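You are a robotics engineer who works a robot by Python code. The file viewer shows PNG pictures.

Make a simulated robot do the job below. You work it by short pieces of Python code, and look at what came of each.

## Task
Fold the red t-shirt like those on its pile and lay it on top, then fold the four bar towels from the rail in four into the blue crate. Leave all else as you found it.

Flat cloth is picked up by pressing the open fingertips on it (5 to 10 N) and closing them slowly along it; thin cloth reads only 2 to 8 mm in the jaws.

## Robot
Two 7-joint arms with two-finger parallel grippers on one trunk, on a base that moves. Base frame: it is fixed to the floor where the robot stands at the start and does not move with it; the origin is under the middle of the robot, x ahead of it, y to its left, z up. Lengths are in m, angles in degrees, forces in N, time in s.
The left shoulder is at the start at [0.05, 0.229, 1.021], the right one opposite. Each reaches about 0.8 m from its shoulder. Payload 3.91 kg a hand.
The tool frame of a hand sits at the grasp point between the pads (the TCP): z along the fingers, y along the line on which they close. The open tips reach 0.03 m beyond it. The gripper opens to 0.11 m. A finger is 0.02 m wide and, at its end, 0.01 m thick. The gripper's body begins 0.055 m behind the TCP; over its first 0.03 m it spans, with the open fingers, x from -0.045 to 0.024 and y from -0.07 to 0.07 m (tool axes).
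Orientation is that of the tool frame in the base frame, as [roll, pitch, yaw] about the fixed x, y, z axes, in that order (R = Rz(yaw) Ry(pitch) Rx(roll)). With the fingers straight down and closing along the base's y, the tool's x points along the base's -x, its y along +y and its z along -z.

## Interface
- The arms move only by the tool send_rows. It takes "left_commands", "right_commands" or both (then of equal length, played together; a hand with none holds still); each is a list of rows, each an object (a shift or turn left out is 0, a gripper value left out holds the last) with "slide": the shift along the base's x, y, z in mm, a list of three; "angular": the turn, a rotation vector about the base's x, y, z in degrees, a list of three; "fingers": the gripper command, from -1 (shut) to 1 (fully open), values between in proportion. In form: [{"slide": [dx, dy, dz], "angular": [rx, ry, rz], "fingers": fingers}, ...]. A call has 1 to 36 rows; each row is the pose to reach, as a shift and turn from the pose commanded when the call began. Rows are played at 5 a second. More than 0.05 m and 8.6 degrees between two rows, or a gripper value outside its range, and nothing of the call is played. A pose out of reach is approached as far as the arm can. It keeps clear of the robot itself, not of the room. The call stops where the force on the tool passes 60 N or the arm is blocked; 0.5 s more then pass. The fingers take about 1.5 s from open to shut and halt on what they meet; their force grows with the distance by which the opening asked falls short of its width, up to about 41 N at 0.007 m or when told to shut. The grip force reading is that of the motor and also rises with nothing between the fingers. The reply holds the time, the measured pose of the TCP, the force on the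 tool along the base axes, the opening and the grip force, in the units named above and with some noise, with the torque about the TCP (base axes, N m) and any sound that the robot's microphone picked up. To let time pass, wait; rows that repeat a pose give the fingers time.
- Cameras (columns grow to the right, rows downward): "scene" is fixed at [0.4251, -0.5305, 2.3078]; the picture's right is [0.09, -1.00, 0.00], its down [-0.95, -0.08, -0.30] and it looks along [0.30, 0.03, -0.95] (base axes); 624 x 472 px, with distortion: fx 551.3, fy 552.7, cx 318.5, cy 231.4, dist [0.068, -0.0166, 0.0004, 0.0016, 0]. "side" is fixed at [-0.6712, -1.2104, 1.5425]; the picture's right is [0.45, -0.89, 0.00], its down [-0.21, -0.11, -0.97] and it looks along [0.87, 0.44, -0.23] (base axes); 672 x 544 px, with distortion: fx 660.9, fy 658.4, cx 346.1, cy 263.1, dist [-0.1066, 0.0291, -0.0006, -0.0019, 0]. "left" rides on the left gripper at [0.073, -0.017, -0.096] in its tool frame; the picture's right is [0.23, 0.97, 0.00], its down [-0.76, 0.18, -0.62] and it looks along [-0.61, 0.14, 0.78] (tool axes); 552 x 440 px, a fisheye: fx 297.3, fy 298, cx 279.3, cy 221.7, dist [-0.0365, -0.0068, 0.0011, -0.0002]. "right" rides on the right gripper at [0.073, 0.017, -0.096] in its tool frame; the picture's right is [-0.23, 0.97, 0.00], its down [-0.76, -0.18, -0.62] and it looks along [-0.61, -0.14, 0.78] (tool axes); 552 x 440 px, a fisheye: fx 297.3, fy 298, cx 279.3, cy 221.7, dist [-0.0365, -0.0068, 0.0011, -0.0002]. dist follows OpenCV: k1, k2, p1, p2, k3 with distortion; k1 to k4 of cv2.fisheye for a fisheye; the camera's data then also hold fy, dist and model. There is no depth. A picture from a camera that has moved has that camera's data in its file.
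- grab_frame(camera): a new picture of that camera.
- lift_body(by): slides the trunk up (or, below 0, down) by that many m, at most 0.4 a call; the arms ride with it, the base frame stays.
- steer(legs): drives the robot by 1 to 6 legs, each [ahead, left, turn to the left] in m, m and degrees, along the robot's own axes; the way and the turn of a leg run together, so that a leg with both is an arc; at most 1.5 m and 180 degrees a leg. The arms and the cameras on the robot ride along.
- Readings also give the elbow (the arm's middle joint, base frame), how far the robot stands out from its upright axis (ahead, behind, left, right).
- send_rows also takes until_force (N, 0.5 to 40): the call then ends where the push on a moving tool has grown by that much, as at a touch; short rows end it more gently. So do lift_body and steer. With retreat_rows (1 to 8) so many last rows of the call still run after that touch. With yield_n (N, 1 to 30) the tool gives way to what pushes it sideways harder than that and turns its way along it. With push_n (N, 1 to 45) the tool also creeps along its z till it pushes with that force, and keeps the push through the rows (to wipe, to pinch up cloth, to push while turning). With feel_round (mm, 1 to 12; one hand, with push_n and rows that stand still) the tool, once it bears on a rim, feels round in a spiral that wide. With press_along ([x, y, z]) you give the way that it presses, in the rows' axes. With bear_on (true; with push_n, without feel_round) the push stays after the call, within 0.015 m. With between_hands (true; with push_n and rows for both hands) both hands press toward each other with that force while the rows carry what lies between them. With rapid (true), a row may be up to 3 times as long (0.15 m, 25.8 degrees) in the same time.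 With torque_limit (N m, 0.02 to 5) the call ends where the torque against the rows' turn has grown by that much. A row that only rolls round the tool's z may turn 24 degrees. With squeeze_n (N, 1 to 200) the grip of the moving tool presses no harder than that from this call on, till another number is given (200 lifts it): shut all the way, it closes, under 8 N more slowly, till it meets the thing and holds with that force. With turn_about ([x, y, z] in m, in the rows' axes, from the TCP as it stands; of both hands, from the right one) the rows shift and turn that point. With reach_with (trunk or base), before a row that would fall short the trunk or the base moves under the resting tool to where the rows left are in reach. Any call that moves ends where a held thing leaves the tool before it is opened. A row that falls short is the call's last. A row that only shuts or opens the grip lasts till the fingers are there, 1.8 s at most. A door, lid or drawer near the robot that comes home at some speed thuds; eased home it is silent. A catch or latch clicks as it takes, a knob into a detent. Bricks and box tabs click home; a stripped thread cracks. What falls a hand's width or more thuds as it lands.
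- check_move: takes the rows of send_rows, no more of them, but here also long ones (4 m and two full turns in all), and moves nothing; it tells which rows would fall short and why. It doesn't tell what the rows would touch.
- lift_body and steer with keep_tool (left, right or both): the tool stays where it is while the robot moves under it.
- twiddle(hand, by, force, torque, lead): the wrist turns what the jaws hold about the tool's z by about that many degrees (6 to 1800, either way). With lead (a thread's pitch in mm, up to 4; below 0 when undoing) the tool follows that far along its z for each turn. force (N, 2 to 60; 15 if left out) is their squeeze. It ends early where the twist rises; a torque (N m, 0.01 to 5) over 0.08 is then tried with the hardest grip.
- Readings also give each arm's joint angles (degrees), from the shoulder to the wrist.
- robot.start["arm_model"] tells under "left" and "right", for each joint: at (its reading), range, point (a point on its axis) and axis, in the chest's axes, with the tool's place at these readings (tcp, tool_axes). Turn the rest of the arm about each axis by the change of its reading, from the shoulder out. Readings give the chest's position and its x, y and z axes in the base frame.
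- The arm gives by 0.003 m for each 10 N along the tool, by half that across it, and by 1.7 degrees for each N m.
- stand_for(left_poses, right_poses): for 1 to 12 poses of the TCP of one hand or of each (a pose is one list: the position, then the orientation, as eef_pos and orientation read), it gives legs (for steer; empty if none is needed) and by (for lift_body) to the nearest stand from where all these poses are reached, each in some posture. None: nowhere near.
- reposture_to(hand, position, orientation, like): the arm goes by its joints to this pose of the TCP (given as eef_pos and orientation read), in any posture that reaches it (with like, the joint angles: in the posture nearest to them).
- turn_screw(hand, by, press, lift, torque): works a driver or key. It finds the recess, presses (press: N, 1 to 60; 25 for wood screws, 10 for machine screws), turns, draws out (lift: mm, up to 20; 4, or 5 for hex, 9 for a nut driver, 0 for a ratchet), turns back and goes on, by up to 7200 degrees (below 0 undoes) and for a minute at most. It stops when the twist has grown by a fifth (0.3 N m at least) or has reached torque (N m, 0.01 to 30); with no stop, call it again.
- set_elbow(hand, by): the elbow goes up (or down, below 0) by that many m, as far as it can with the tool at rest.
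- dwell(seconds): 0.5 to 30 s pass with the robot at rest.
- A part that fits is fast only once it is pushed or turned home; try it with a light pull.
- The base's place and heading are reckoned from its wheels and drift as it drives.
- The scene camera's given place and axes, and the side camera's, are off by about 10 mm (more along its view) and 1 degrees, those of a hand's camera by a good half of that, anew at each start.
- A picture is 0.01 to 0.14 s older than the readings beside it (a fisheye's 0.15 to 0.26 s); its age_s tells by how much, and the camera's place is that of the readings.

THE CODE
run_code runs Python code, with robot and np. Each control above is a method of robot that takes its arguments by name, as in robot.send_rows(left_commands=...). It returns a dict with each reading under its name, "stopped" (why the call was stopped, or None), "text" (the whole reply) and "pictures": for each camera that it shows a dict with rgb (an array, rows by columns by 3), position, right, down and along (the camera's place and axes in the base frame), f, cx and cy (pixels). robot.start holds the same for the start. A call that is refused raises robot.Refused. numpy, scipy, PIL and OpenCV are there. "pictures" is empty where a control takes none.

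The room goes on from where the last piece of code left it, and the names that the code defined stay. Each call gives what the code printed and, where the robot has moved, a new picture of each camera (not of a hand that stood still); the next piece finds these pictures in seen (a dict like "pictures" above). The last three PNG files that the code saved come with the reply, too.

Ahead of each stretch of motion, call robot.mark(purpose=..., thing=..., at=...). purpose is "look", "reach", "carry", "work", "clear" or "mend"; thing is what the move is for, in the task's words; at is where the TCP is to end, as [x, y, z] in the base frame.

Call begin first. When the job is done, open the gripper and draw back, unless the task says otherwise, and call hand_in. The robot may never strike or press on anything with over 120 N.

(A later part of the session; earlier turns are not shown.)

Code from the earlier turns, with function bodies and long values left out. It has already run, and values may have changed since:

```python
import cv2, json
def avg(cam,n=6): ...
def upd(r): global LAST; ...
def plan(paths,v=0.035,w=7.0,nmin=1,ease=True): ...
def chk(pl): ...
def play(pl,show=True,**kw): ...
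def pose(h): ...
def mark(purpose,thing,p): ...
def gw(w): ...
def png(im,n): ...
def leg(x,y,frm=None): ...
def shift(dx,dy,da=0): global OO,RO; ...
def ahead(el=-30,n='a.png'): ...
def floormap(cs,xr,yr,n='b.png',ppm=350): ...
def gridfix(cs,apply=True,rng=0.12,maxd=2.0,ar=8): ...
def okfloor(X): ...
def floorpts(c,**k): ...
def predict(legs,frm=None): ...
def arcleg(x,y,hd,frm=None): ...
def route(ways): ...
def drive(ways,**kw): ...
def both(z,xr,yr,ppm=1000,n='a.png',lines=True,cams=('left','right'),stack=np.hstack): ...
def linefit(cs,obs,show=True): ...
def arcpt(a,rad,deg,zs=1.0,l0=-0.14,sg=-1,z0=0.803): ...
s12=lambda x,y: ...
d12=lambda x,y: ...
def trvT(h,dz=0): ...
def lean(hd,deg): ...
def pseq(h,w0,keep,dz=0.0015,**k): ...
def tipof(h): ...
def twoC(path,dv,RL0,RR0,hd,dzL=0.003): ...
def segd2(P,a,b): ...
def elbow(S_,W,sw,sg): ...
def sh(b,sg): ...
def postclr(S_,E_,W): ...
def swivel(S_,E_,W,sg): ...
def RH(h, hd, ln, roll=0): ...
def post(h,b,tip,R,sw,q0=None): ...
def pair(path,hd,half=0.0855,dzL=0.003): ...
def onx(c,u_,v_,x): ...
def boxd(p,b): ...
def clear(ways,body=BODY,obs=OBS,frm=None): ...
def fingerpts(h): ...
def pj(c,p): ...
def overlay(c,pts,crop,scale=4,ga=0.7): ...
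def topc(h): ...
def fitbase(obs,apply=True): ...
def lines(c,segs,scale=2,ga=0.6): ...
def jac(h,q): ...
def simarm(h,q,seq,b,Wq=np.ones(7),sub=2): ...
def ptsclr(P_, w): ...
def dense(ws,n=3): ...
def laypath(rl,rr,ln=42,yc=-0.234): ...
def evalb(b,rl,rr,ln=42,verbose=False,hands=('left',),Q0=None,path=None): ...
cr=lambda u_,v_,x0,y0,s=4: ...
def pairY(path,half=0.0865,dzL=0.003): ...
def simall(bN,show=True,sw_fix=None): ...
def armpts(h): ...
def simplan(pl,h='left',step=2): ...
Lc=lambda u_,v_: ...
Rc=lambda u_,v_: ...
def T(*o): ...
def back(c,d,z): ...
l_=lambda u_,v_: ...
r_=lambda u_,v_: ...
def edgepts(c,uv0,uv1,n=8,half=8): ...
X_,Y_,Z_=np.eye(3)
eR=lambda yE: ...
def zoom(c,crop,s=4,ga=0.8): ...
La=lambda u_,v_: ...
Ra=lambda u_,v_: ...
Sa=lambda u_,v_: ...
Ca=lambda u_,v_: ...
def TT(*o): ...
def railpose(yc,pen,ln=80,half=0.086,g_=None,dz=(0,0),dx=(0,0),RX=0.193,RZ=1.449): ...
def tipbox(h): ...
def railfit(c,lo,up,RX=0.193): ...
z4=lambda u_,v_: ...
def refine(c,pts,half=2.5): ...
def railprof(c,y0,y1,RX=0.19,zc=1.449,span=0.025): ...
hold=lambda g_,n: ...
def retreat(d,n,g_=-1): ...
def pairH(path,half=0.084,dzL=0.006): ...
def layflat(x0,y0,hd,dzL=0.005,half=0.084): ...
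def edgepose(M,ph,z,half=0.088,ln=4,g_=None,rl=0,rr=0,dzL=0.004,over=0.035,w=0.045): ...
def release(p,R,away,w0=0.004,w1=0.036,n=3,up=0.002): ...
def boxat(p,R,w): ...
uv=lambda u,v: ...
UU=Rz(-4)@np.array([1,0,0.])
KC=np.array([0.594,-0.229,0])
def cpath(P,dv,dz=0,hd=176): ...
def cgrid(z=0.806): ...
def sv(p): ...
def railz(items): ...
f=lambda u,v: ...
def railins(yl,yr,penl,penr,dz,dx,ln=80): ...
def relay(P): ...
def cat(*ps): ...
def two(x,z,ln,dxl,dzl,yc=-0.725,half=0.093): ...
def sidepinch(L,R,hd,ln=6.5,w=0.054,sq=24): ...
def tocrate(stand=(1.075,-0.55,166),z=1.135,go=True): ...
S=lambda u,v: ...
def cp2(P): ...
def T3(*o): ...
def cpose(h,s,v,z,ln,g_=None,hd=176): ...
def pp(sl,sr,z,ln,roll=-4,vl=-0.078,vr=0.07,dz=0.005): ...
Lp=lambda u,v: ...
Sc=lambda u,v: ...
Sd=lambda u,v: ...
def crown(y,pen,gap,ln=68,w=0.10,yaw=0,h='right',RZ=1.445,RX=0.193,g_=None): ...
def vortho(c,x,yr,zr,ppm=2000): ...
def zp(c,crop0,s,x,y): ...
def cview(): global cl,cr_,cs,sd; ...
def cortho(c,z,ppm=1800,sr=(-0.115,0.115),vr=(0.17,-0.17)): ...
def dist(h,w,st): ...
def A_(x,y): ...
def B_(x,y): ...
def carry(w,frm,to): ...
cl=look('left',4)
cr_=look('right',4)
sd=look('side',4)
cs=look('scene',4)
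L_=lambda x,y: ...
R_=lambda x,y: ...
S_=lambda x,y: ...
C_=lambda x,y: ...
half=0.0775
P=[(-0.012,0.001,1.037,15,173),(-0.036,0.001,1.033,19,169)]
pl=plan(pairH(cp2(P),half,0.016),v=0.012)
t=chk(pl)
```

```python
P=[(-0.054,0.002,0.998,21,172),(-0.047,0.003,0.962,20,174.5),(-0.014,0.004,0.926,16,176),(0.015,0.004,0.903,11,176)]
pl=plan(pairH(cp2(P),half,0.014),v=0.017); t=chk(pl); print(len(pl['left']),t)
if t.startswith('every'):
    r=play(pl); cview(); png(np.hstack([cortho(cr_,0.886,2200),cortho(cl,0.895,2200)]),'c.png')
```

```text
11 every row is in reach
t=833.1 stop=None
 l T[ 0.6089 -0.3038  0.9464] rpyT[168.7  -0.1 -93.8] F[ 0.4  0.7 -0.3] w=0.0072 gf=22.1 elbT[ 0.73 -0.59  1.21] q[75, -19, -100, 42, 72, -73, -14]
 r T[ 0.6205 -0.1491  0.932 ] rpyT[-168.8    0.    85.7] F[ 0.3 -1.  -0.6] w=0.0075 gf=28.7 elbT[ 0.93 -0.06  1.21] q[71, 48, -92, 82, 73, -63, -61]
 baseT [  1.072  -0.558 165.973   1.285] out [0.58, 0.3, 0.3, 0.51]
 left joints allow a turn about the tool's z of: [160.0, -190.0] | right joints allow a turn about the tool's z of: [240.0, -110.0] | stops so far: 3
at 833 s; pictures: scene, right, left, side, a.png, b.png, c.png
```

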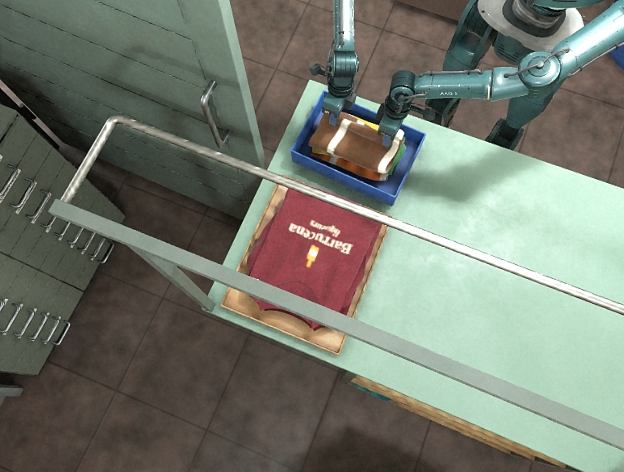

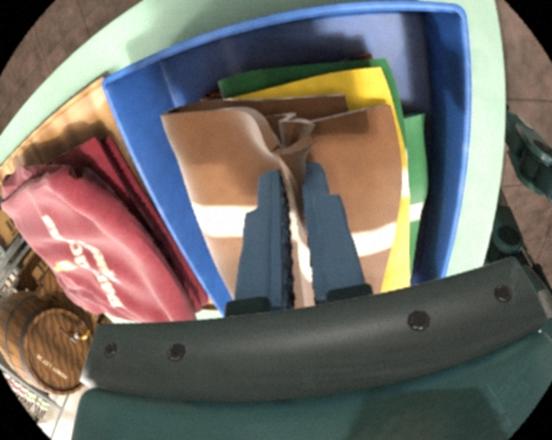

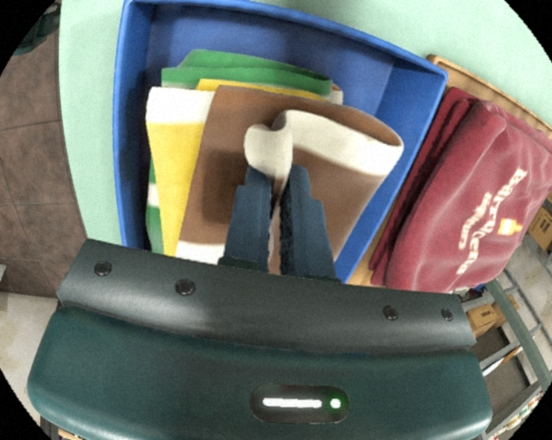

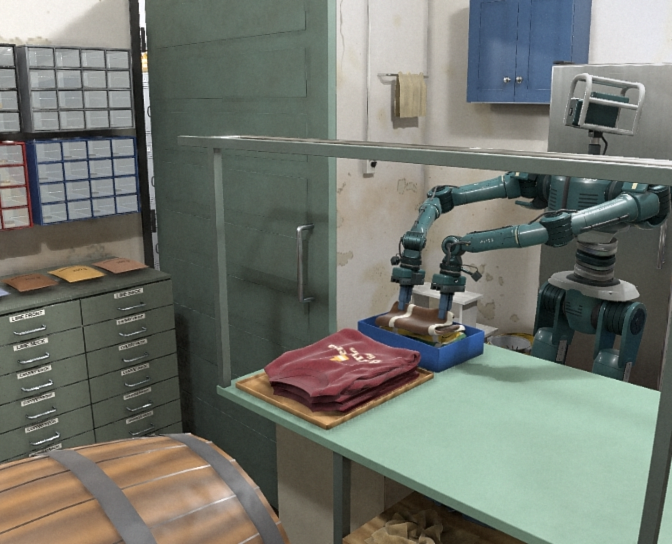

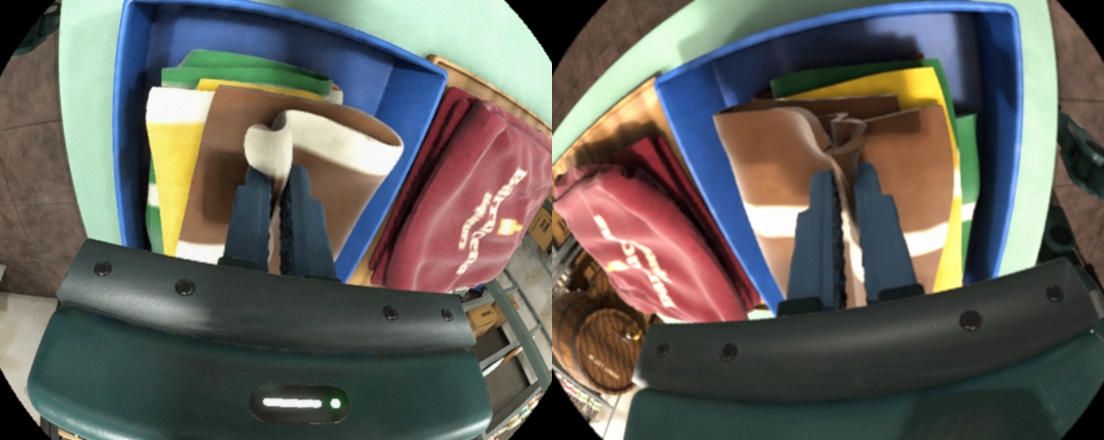

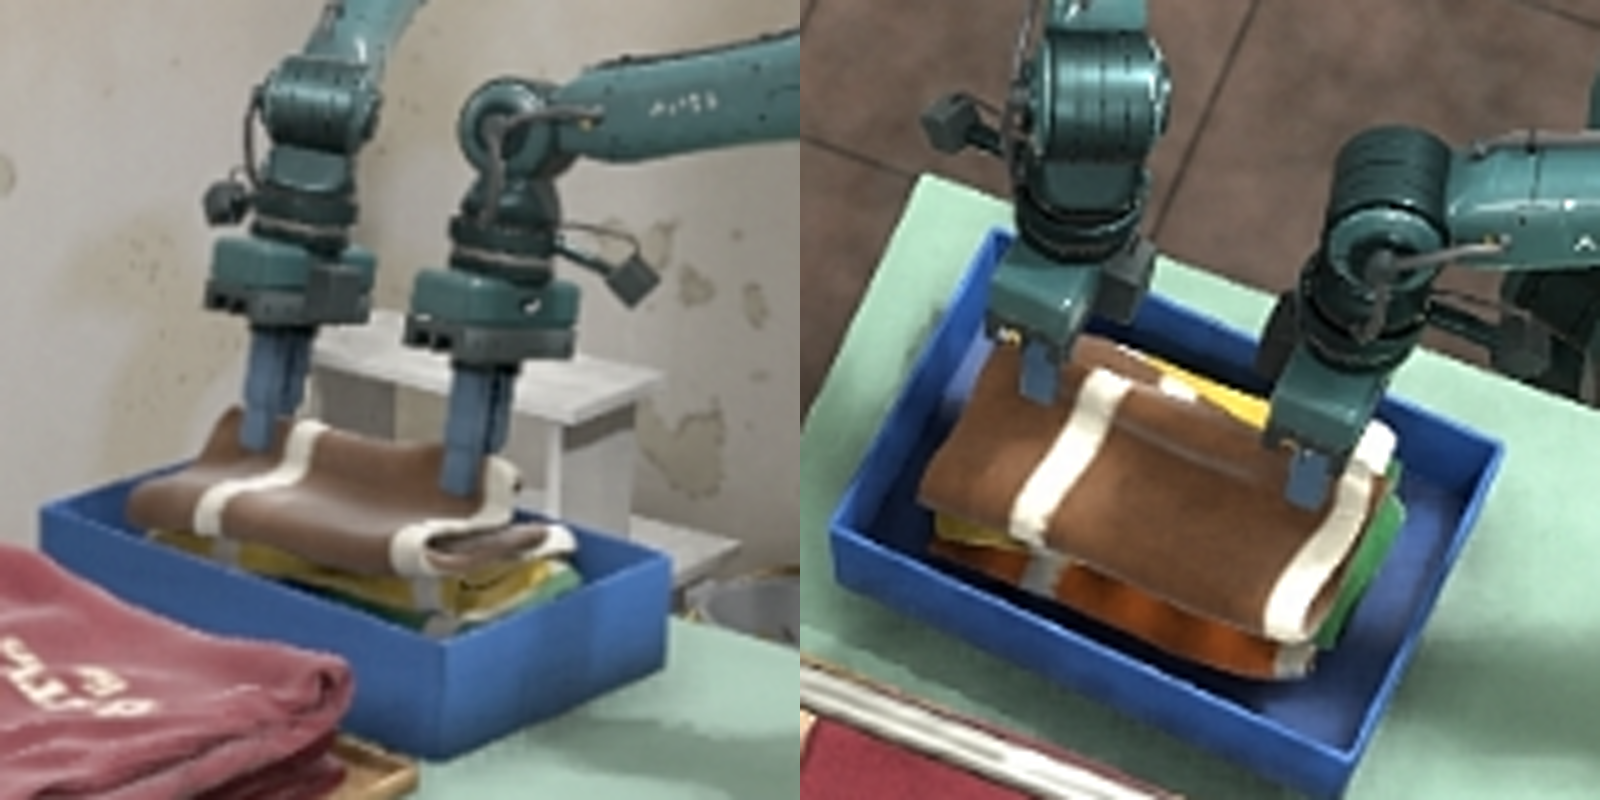

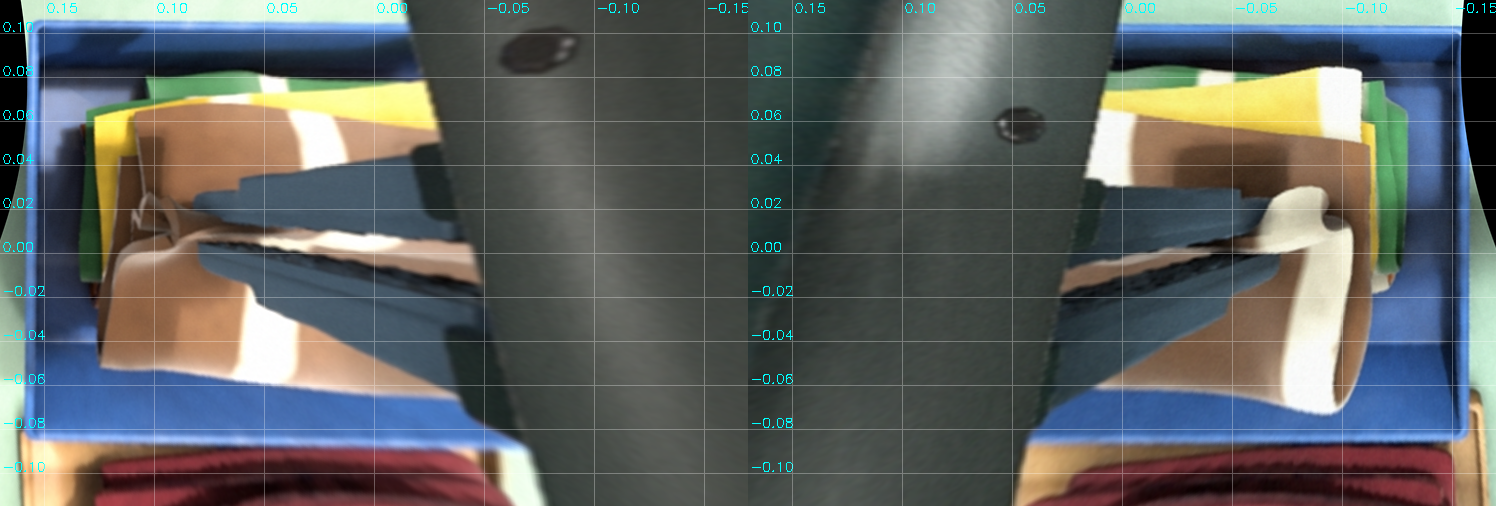

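```python
seq={}
for h,w0 in (('left',0.007),('right',0.0075)):
    p,R=pose(h); p=p+UU*0.001-Z_*0.002
    rel=release(p,R,UU,w0=w0,w1=0.05,n=5,up=0.001)
    p1=rel[-1][0]; G=gw(0.05)
    seq[h]=rel+[(p1+UU*0.006+[0,0,0.004],R,G),(p1+UU*0.016+[0,0,0.010],R,G),(p1+UU*0.027+[0,0,0.022],R,G),(p1+UU*0.034+[0,0,0.048],R,G),(p1+UU*0.036+[0,0,0.08],R,G),(p1+UU*0.036+[0,0,0.095],R,G)]
t=chk(seq); print(t)
if t.startswith('every'):
    mark('clear','brown bar towel',KC+UU*0.08+[0,0,1.03])
    r=play(seq,squeeze_n=200); cview(); png(np.hstack([cortho(cr_,0.892,2200),cortho(cl,0.90,2200)]),'c.png')
```

```text
every row is in reach
t=835.8 stop=None
 l T[ 0.6671 -0.3081  1.0409] rpyT[168.7  -0.1 -94. ] F[ 0.4  0.1 -0.5] w=0.0498 gf=0.0 elbT[ 0.7  -0.61  1.26] q[85, -13, -95, 67, 75, -85, 1]
 r T[ 0.6781 -0.1531  1.0265] rpyT[-168.9   -0.3   85.7] F[ 1.1  0.9 -1.1] w=0.0501 gf=0.0 elbT[ 0.98 -0.03  1.25] q[79, 61, -90, 104, 76, -74, -55]
 baseT [  1.072  -0.558 165.973   1.285] out [0.53, 0.3, 0.3, 0.56]
 left joints allow a turn about the tool's z of: [170.0, -180.0] | right joints allow a turn about the tool's z of: [230.0, -110.0] | stops so far: 3
at 836 s; pictures: scene, right, left, side, a.png, b.png, c.png
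```

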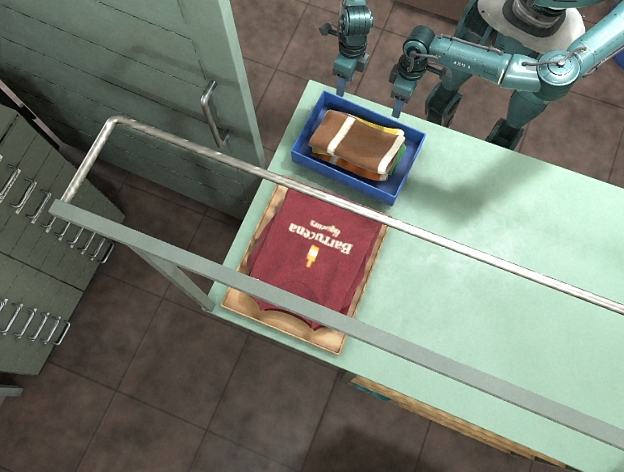

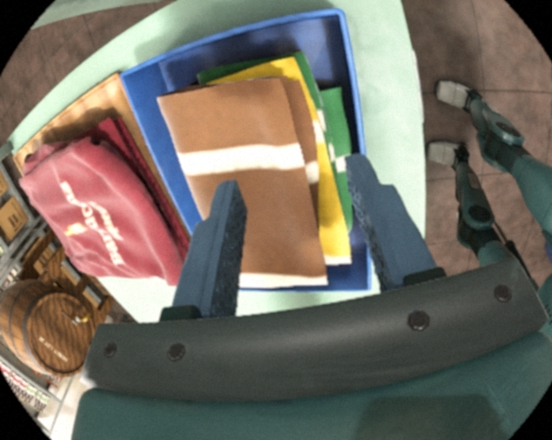

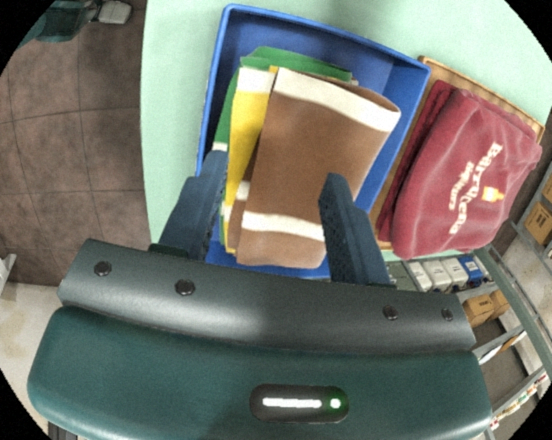

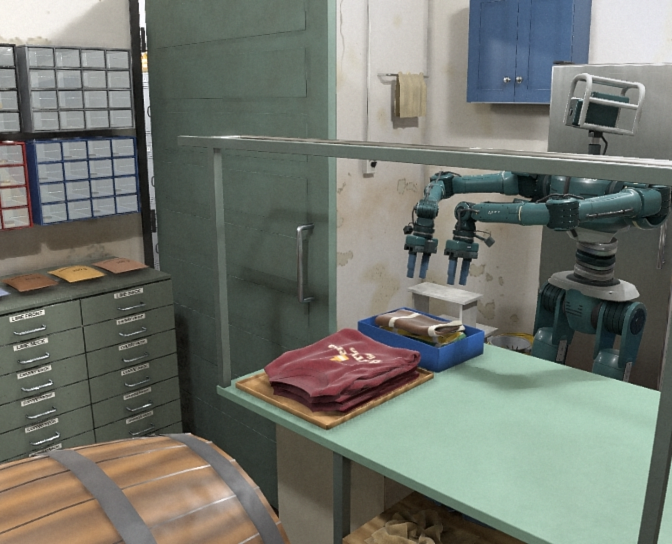

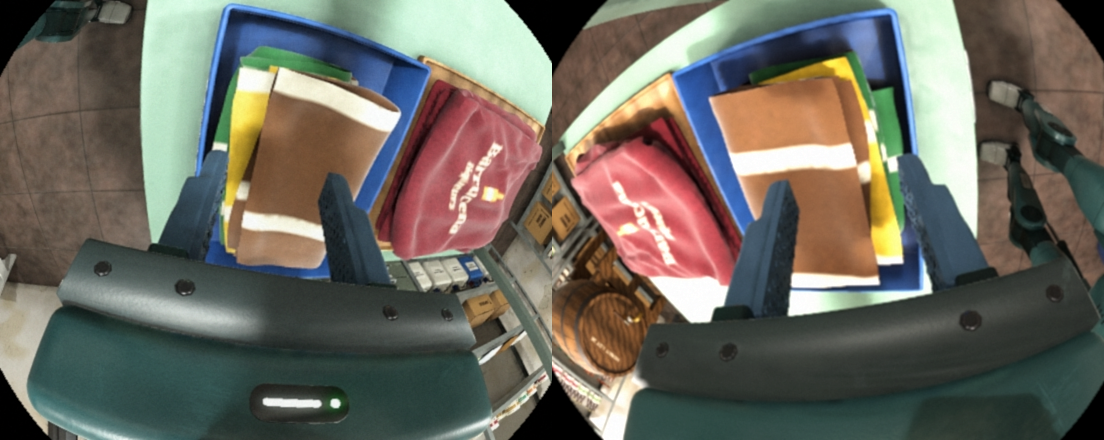

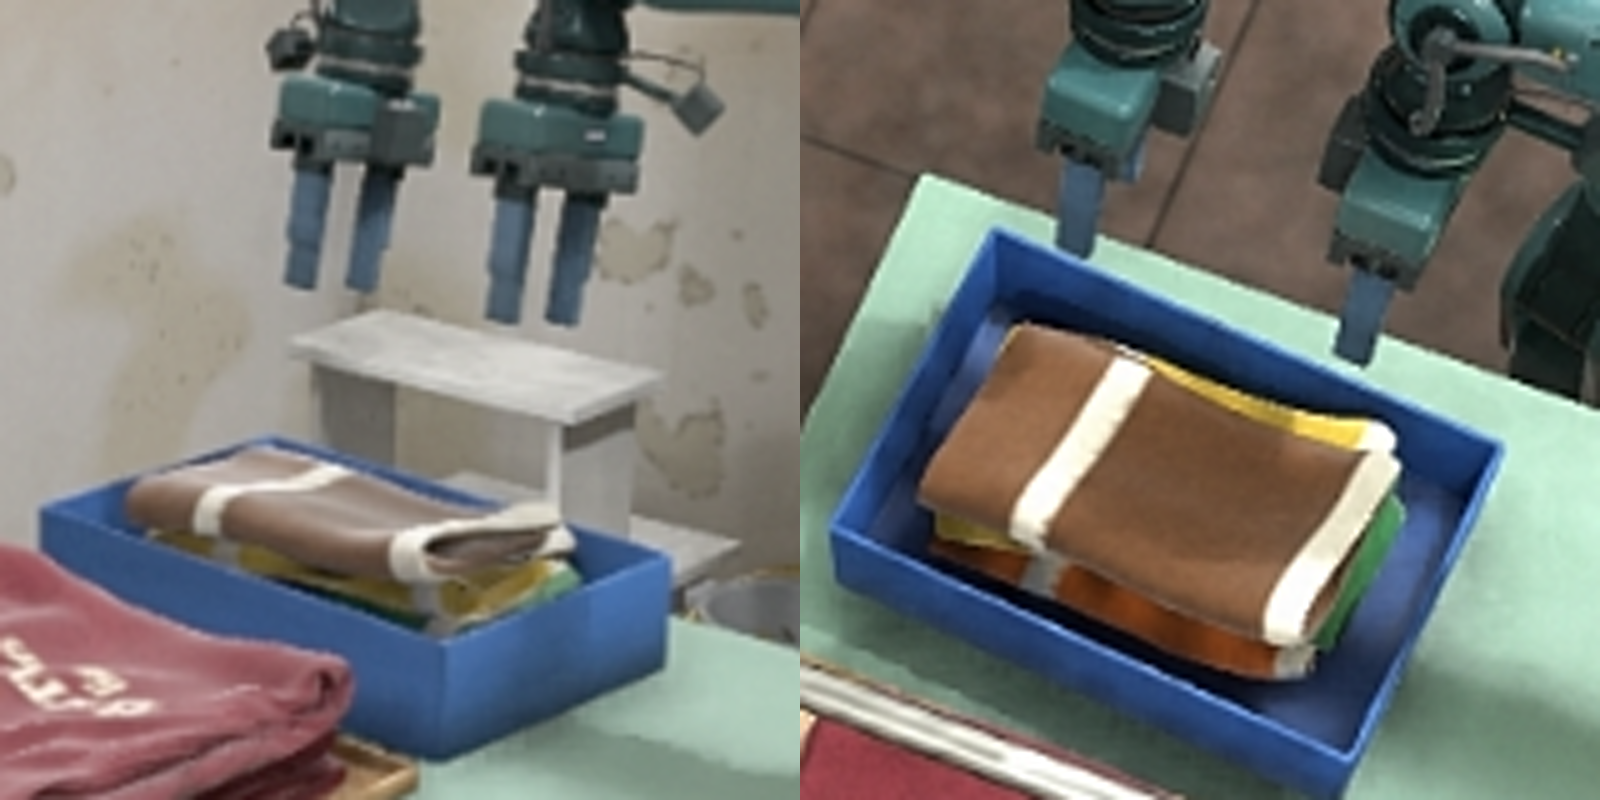

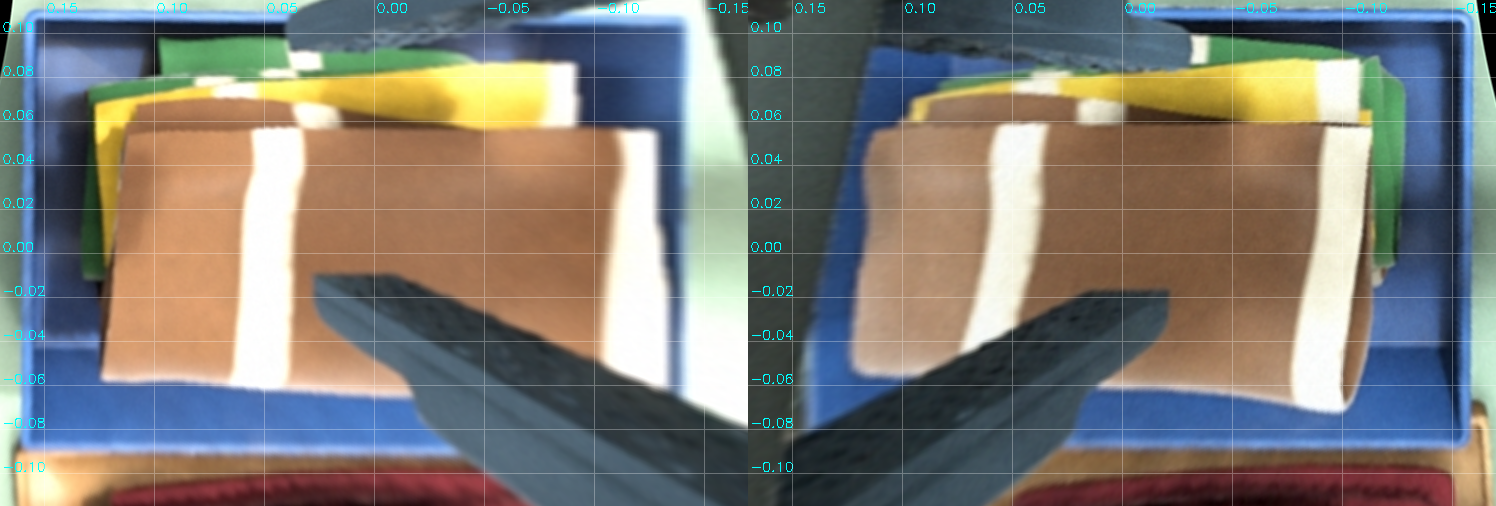

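```python
s0=robot.start['pictures']['scene']['rgb']; d0=robot.start['pictures']['side']['rgb']
s1=avg('scene',6)['rgb']; d1=avg('side',6)['rgb']
png(np.vstack([np.hstack([cv2.resize(s0,None,fx=1.4,fy=1.4),cv2.resize(s1,None,fx=1.4,fy=1.4)])]),'a.png')
png(np.hstack([cv2.resize(d0,None,fx=1.3,fy=1.3),cv2.resize(d1,None,fx=1.3,fy=1.3)]),'b.png')
z_=lambda im,c,s:cv2.resize(im[c[1]:c[3],c[0]:c[2]],None,fx=s,fy=s,interpolation=cv2.INTER_CUBIC)
top_=np.hstack([z_(s0,(205,75,435,365),3),z_(s1,(205,75,435,365),3)]); bot=np.hstack([z_(d0,(225,295,501,440),2.5),z_(d1,(225,295,501,440),2.5)])
png(np.vstack([top_,bot]),'c.png')
```

```text
at 836 s; pictures: a.png, b.png, c.png
```

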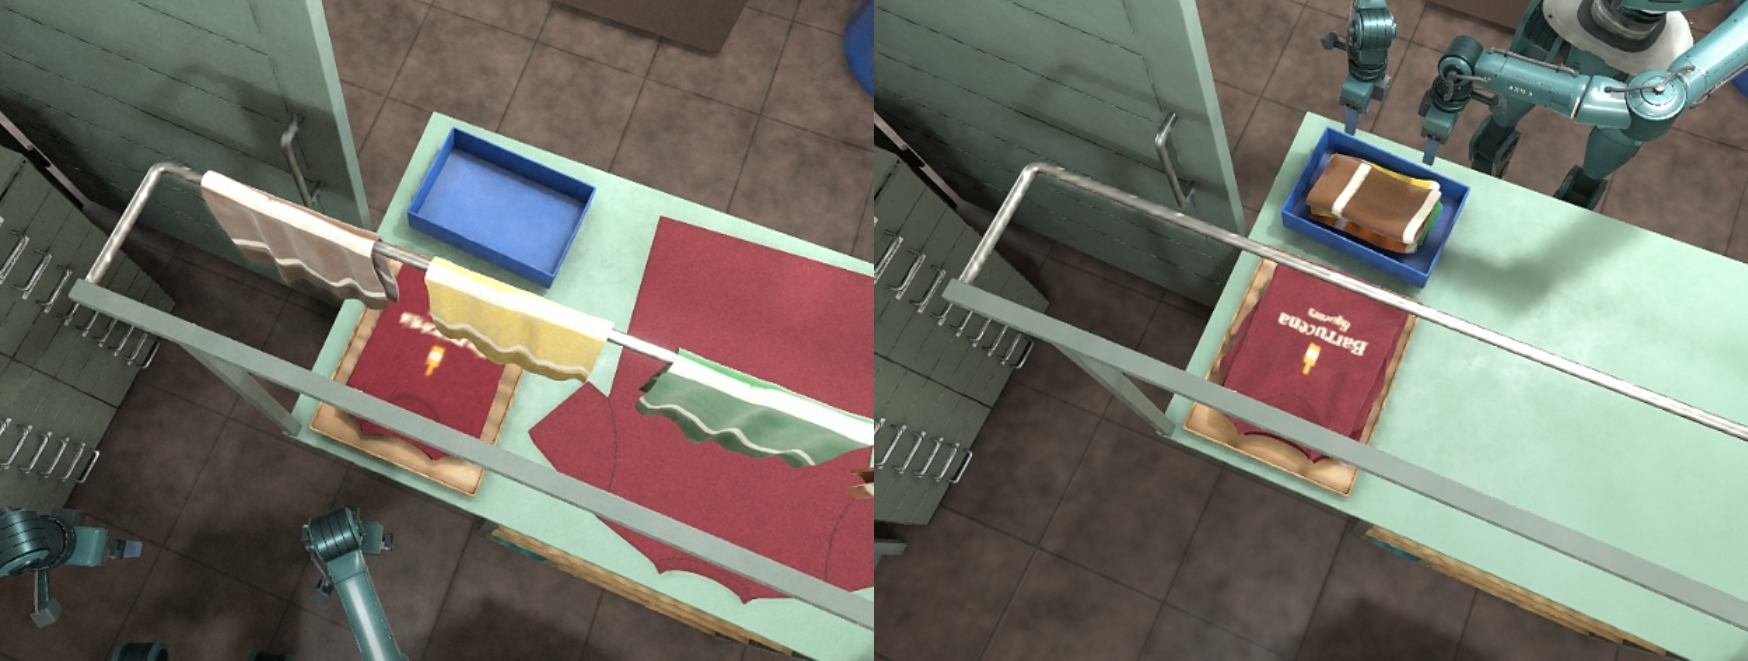

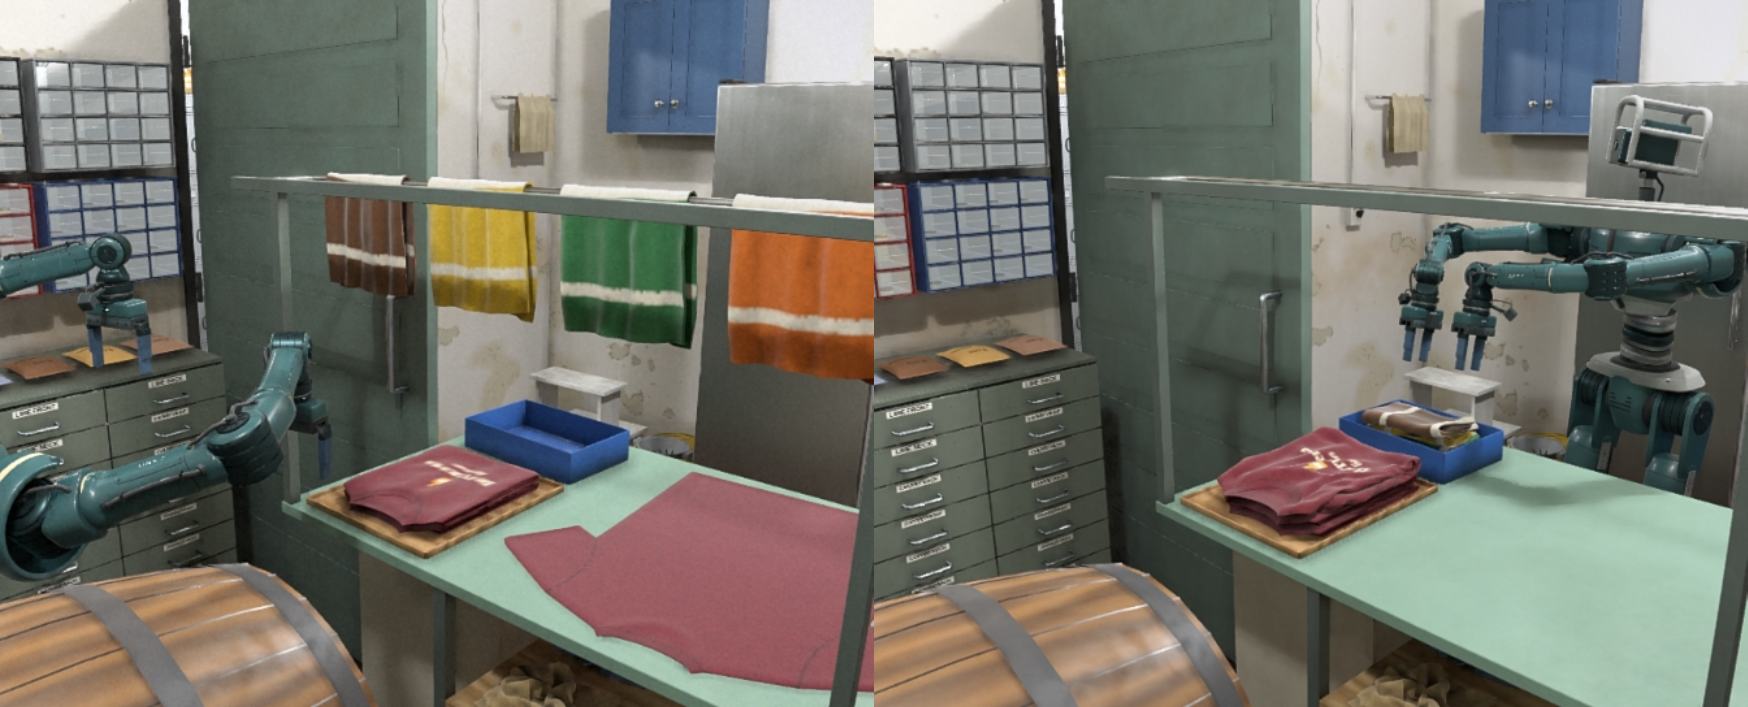

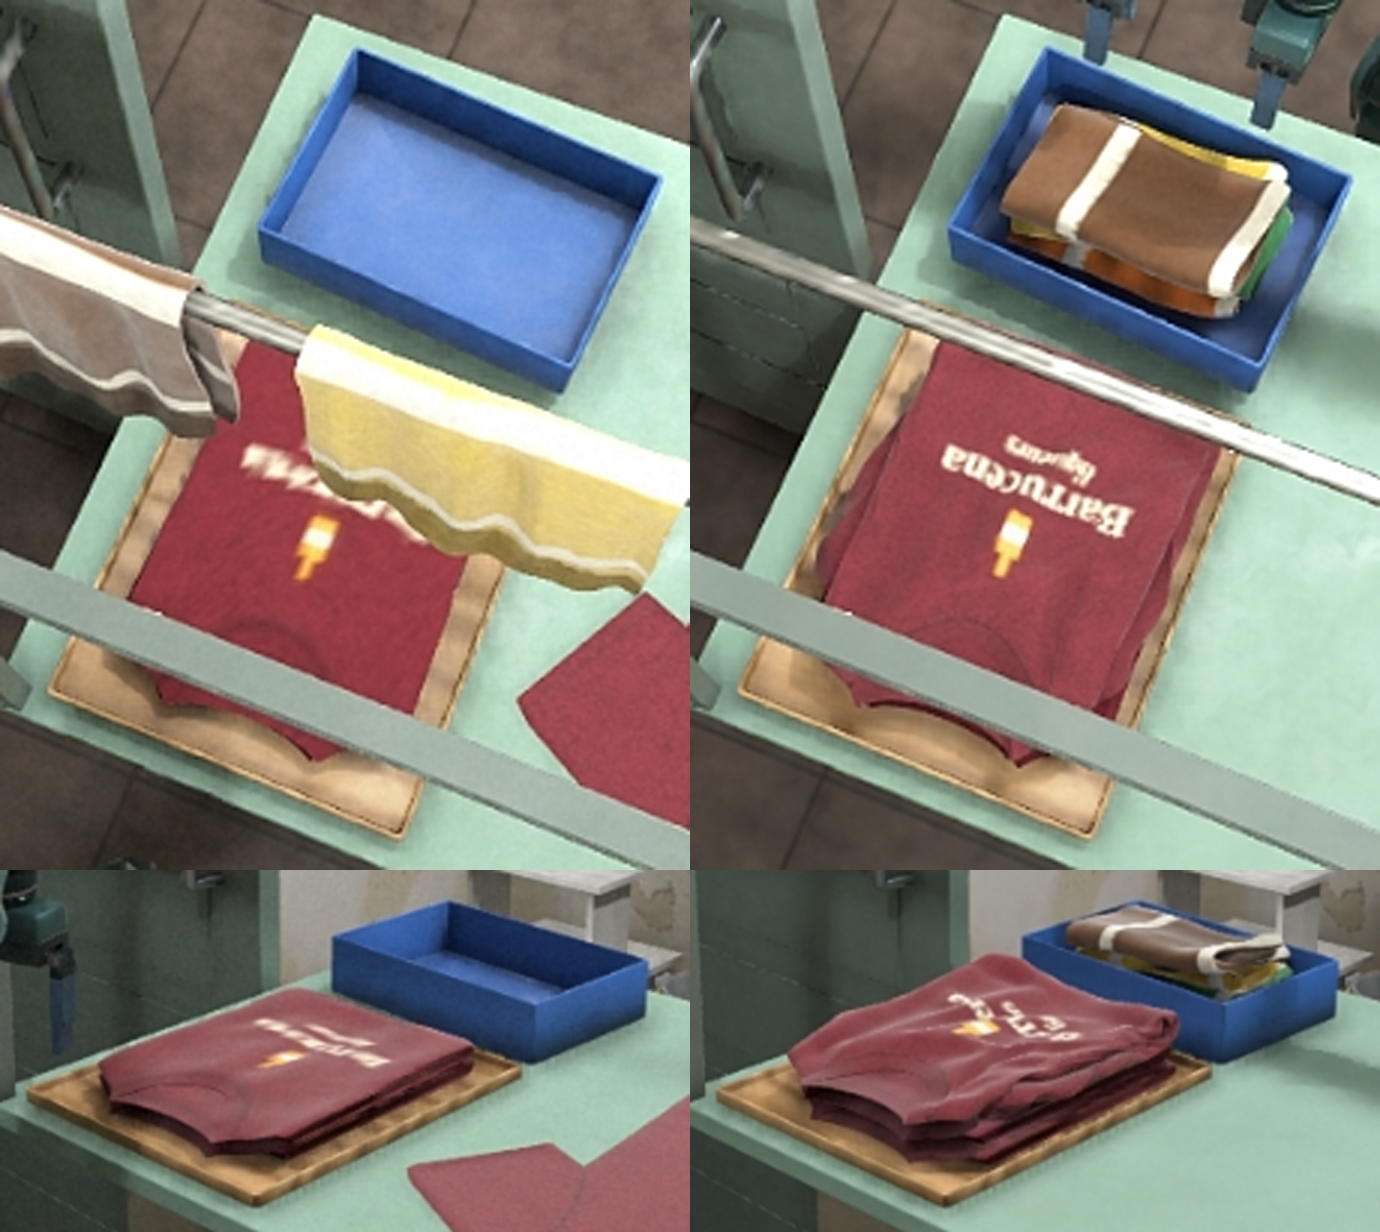

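```python
d=np.array([0.07,-0.06,0.06])
paths={h:[(pose(h)[0]+d,pose(h)[1],1.0)] for h in ('left','right')}
pl=plan(paths,v=0.022); t=chk(pl); print(len(pl['left']),t); simplan(pl,'right',9); simplan(pl,'left',9)
if t.startswith('every'):
    mark('clear','bar towels',(pose('left')[0]+pose('right')[0])/2+d)
    r=play(pl)
    r=upd(robot.dwell(seconds=1.5)); cview()
```

```text
6 every row is in reach
r 0 [ 80.  62. -89. 106.  76. -74. -54.] [ 0.987 -0.028  1.257] [ 0.72 -0.16  1.22] 91 
r 5 [ 85.  67. -87. 126.  79. -83. -41.] [ 1.012 -0.02   1.274] [ 0.78 -0.22  1.27] 89 
l 0 [ 85. -12. -95.  70.  76. -86.   3.] [ 0.699 -0.615  1.26 ] [ 0.71 -0.32  1.23] 90 [1.11  0.84  0.833 0.698 0.664 0.739]
l 5 [ 90.  -3. -90.  95.  80. -94.  18.] [ 0.679 -0.655  1.288] [ 0.77 -0.37  1.29] 90 [1.11  0.853 0.846 0.778 0.744 0.821]
t=837.4 stop=None
 l T[ 0.7367 -0.3684  1.1007] rpyT[168.4  -0.1 -94. ] F[ 0.5 -0.2 -0.2] w=0.1098 gf=0.0 elbT[ 0.68 -0.66  1.29] q[91, -3, -91, 95, 80, -93, 18]
 r T[ 0.7487 -0.213   1.0865] rpyT[-168.9   -0.1   85.7] F[ 0.4  1.1 -0.3] w=0.1095 gf=0.1 elbT[ 1.01 -0.02  1.27] q[84, 67, -86, 126, 79, -83, -41]
 baseT [  1.072  -0.558 165.973   1.285] out [0.47, 0.3, 0.3, 0.57]
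 left joints allow a turn about the tool's z of: [190.0, -160.0] | right joints allow a turn about the tool's z of: [210.0, -130.0] | stops so far: 3
at 839 s; pictures: scene, right, left, side, a.png, b.png
```

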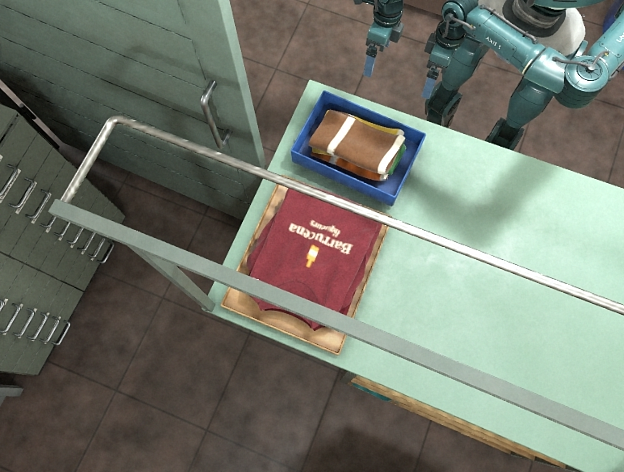

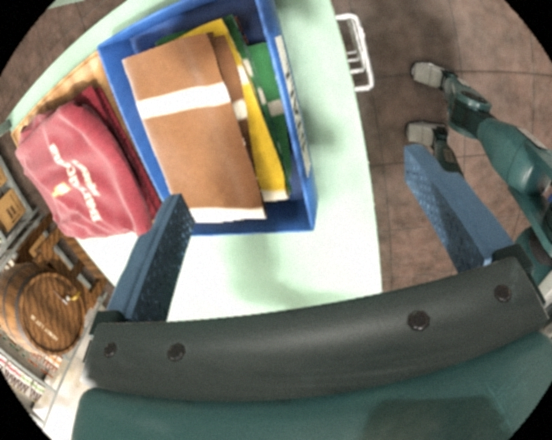

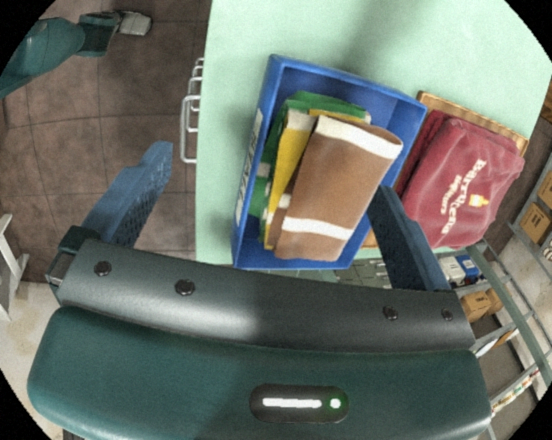

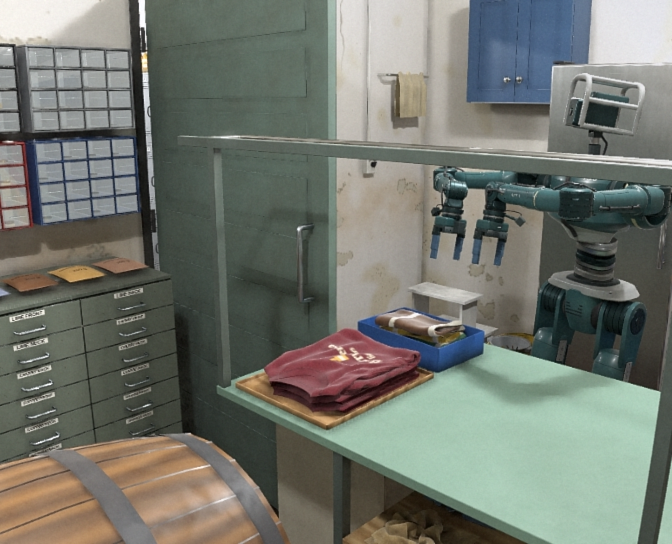

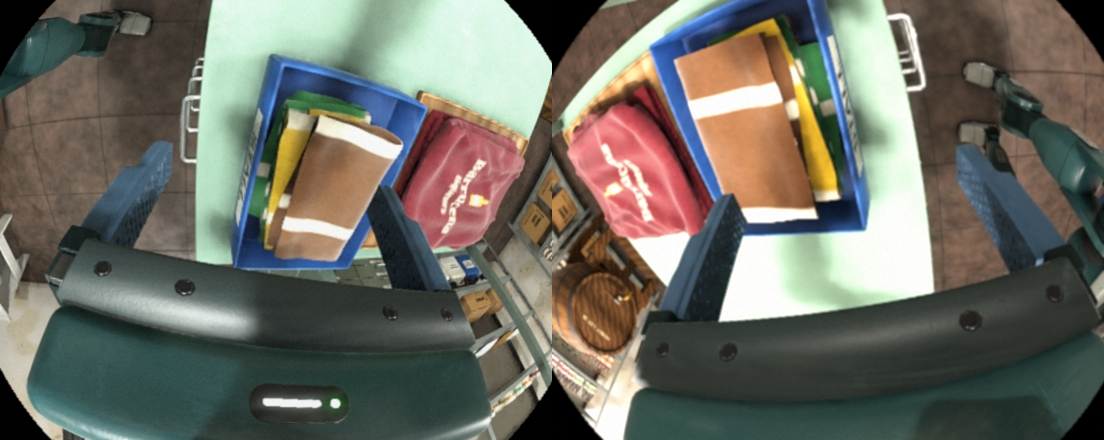

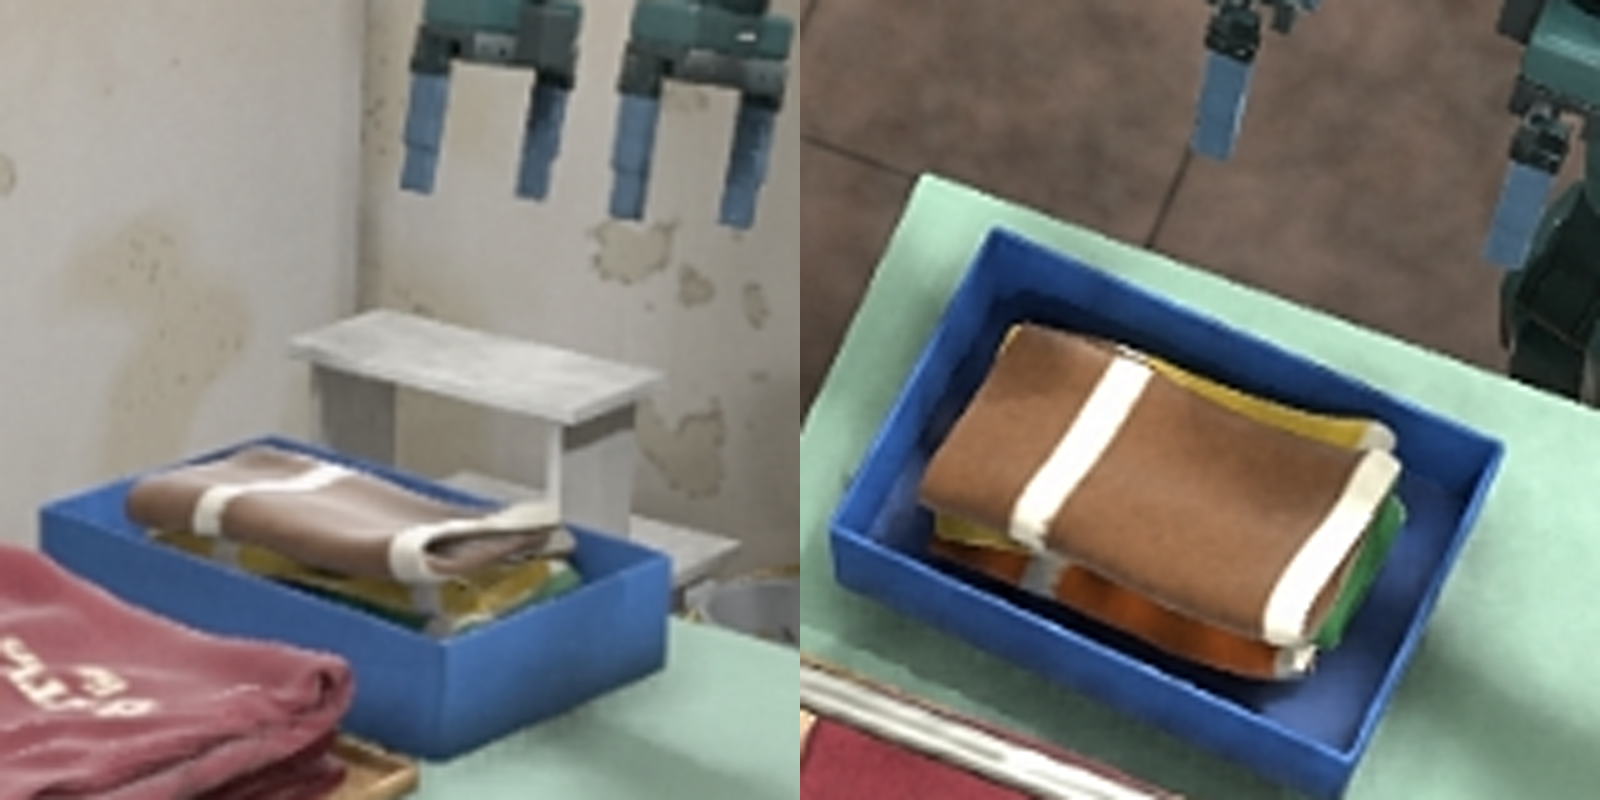

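Request:
hand_in()

```text
Handed in.
```

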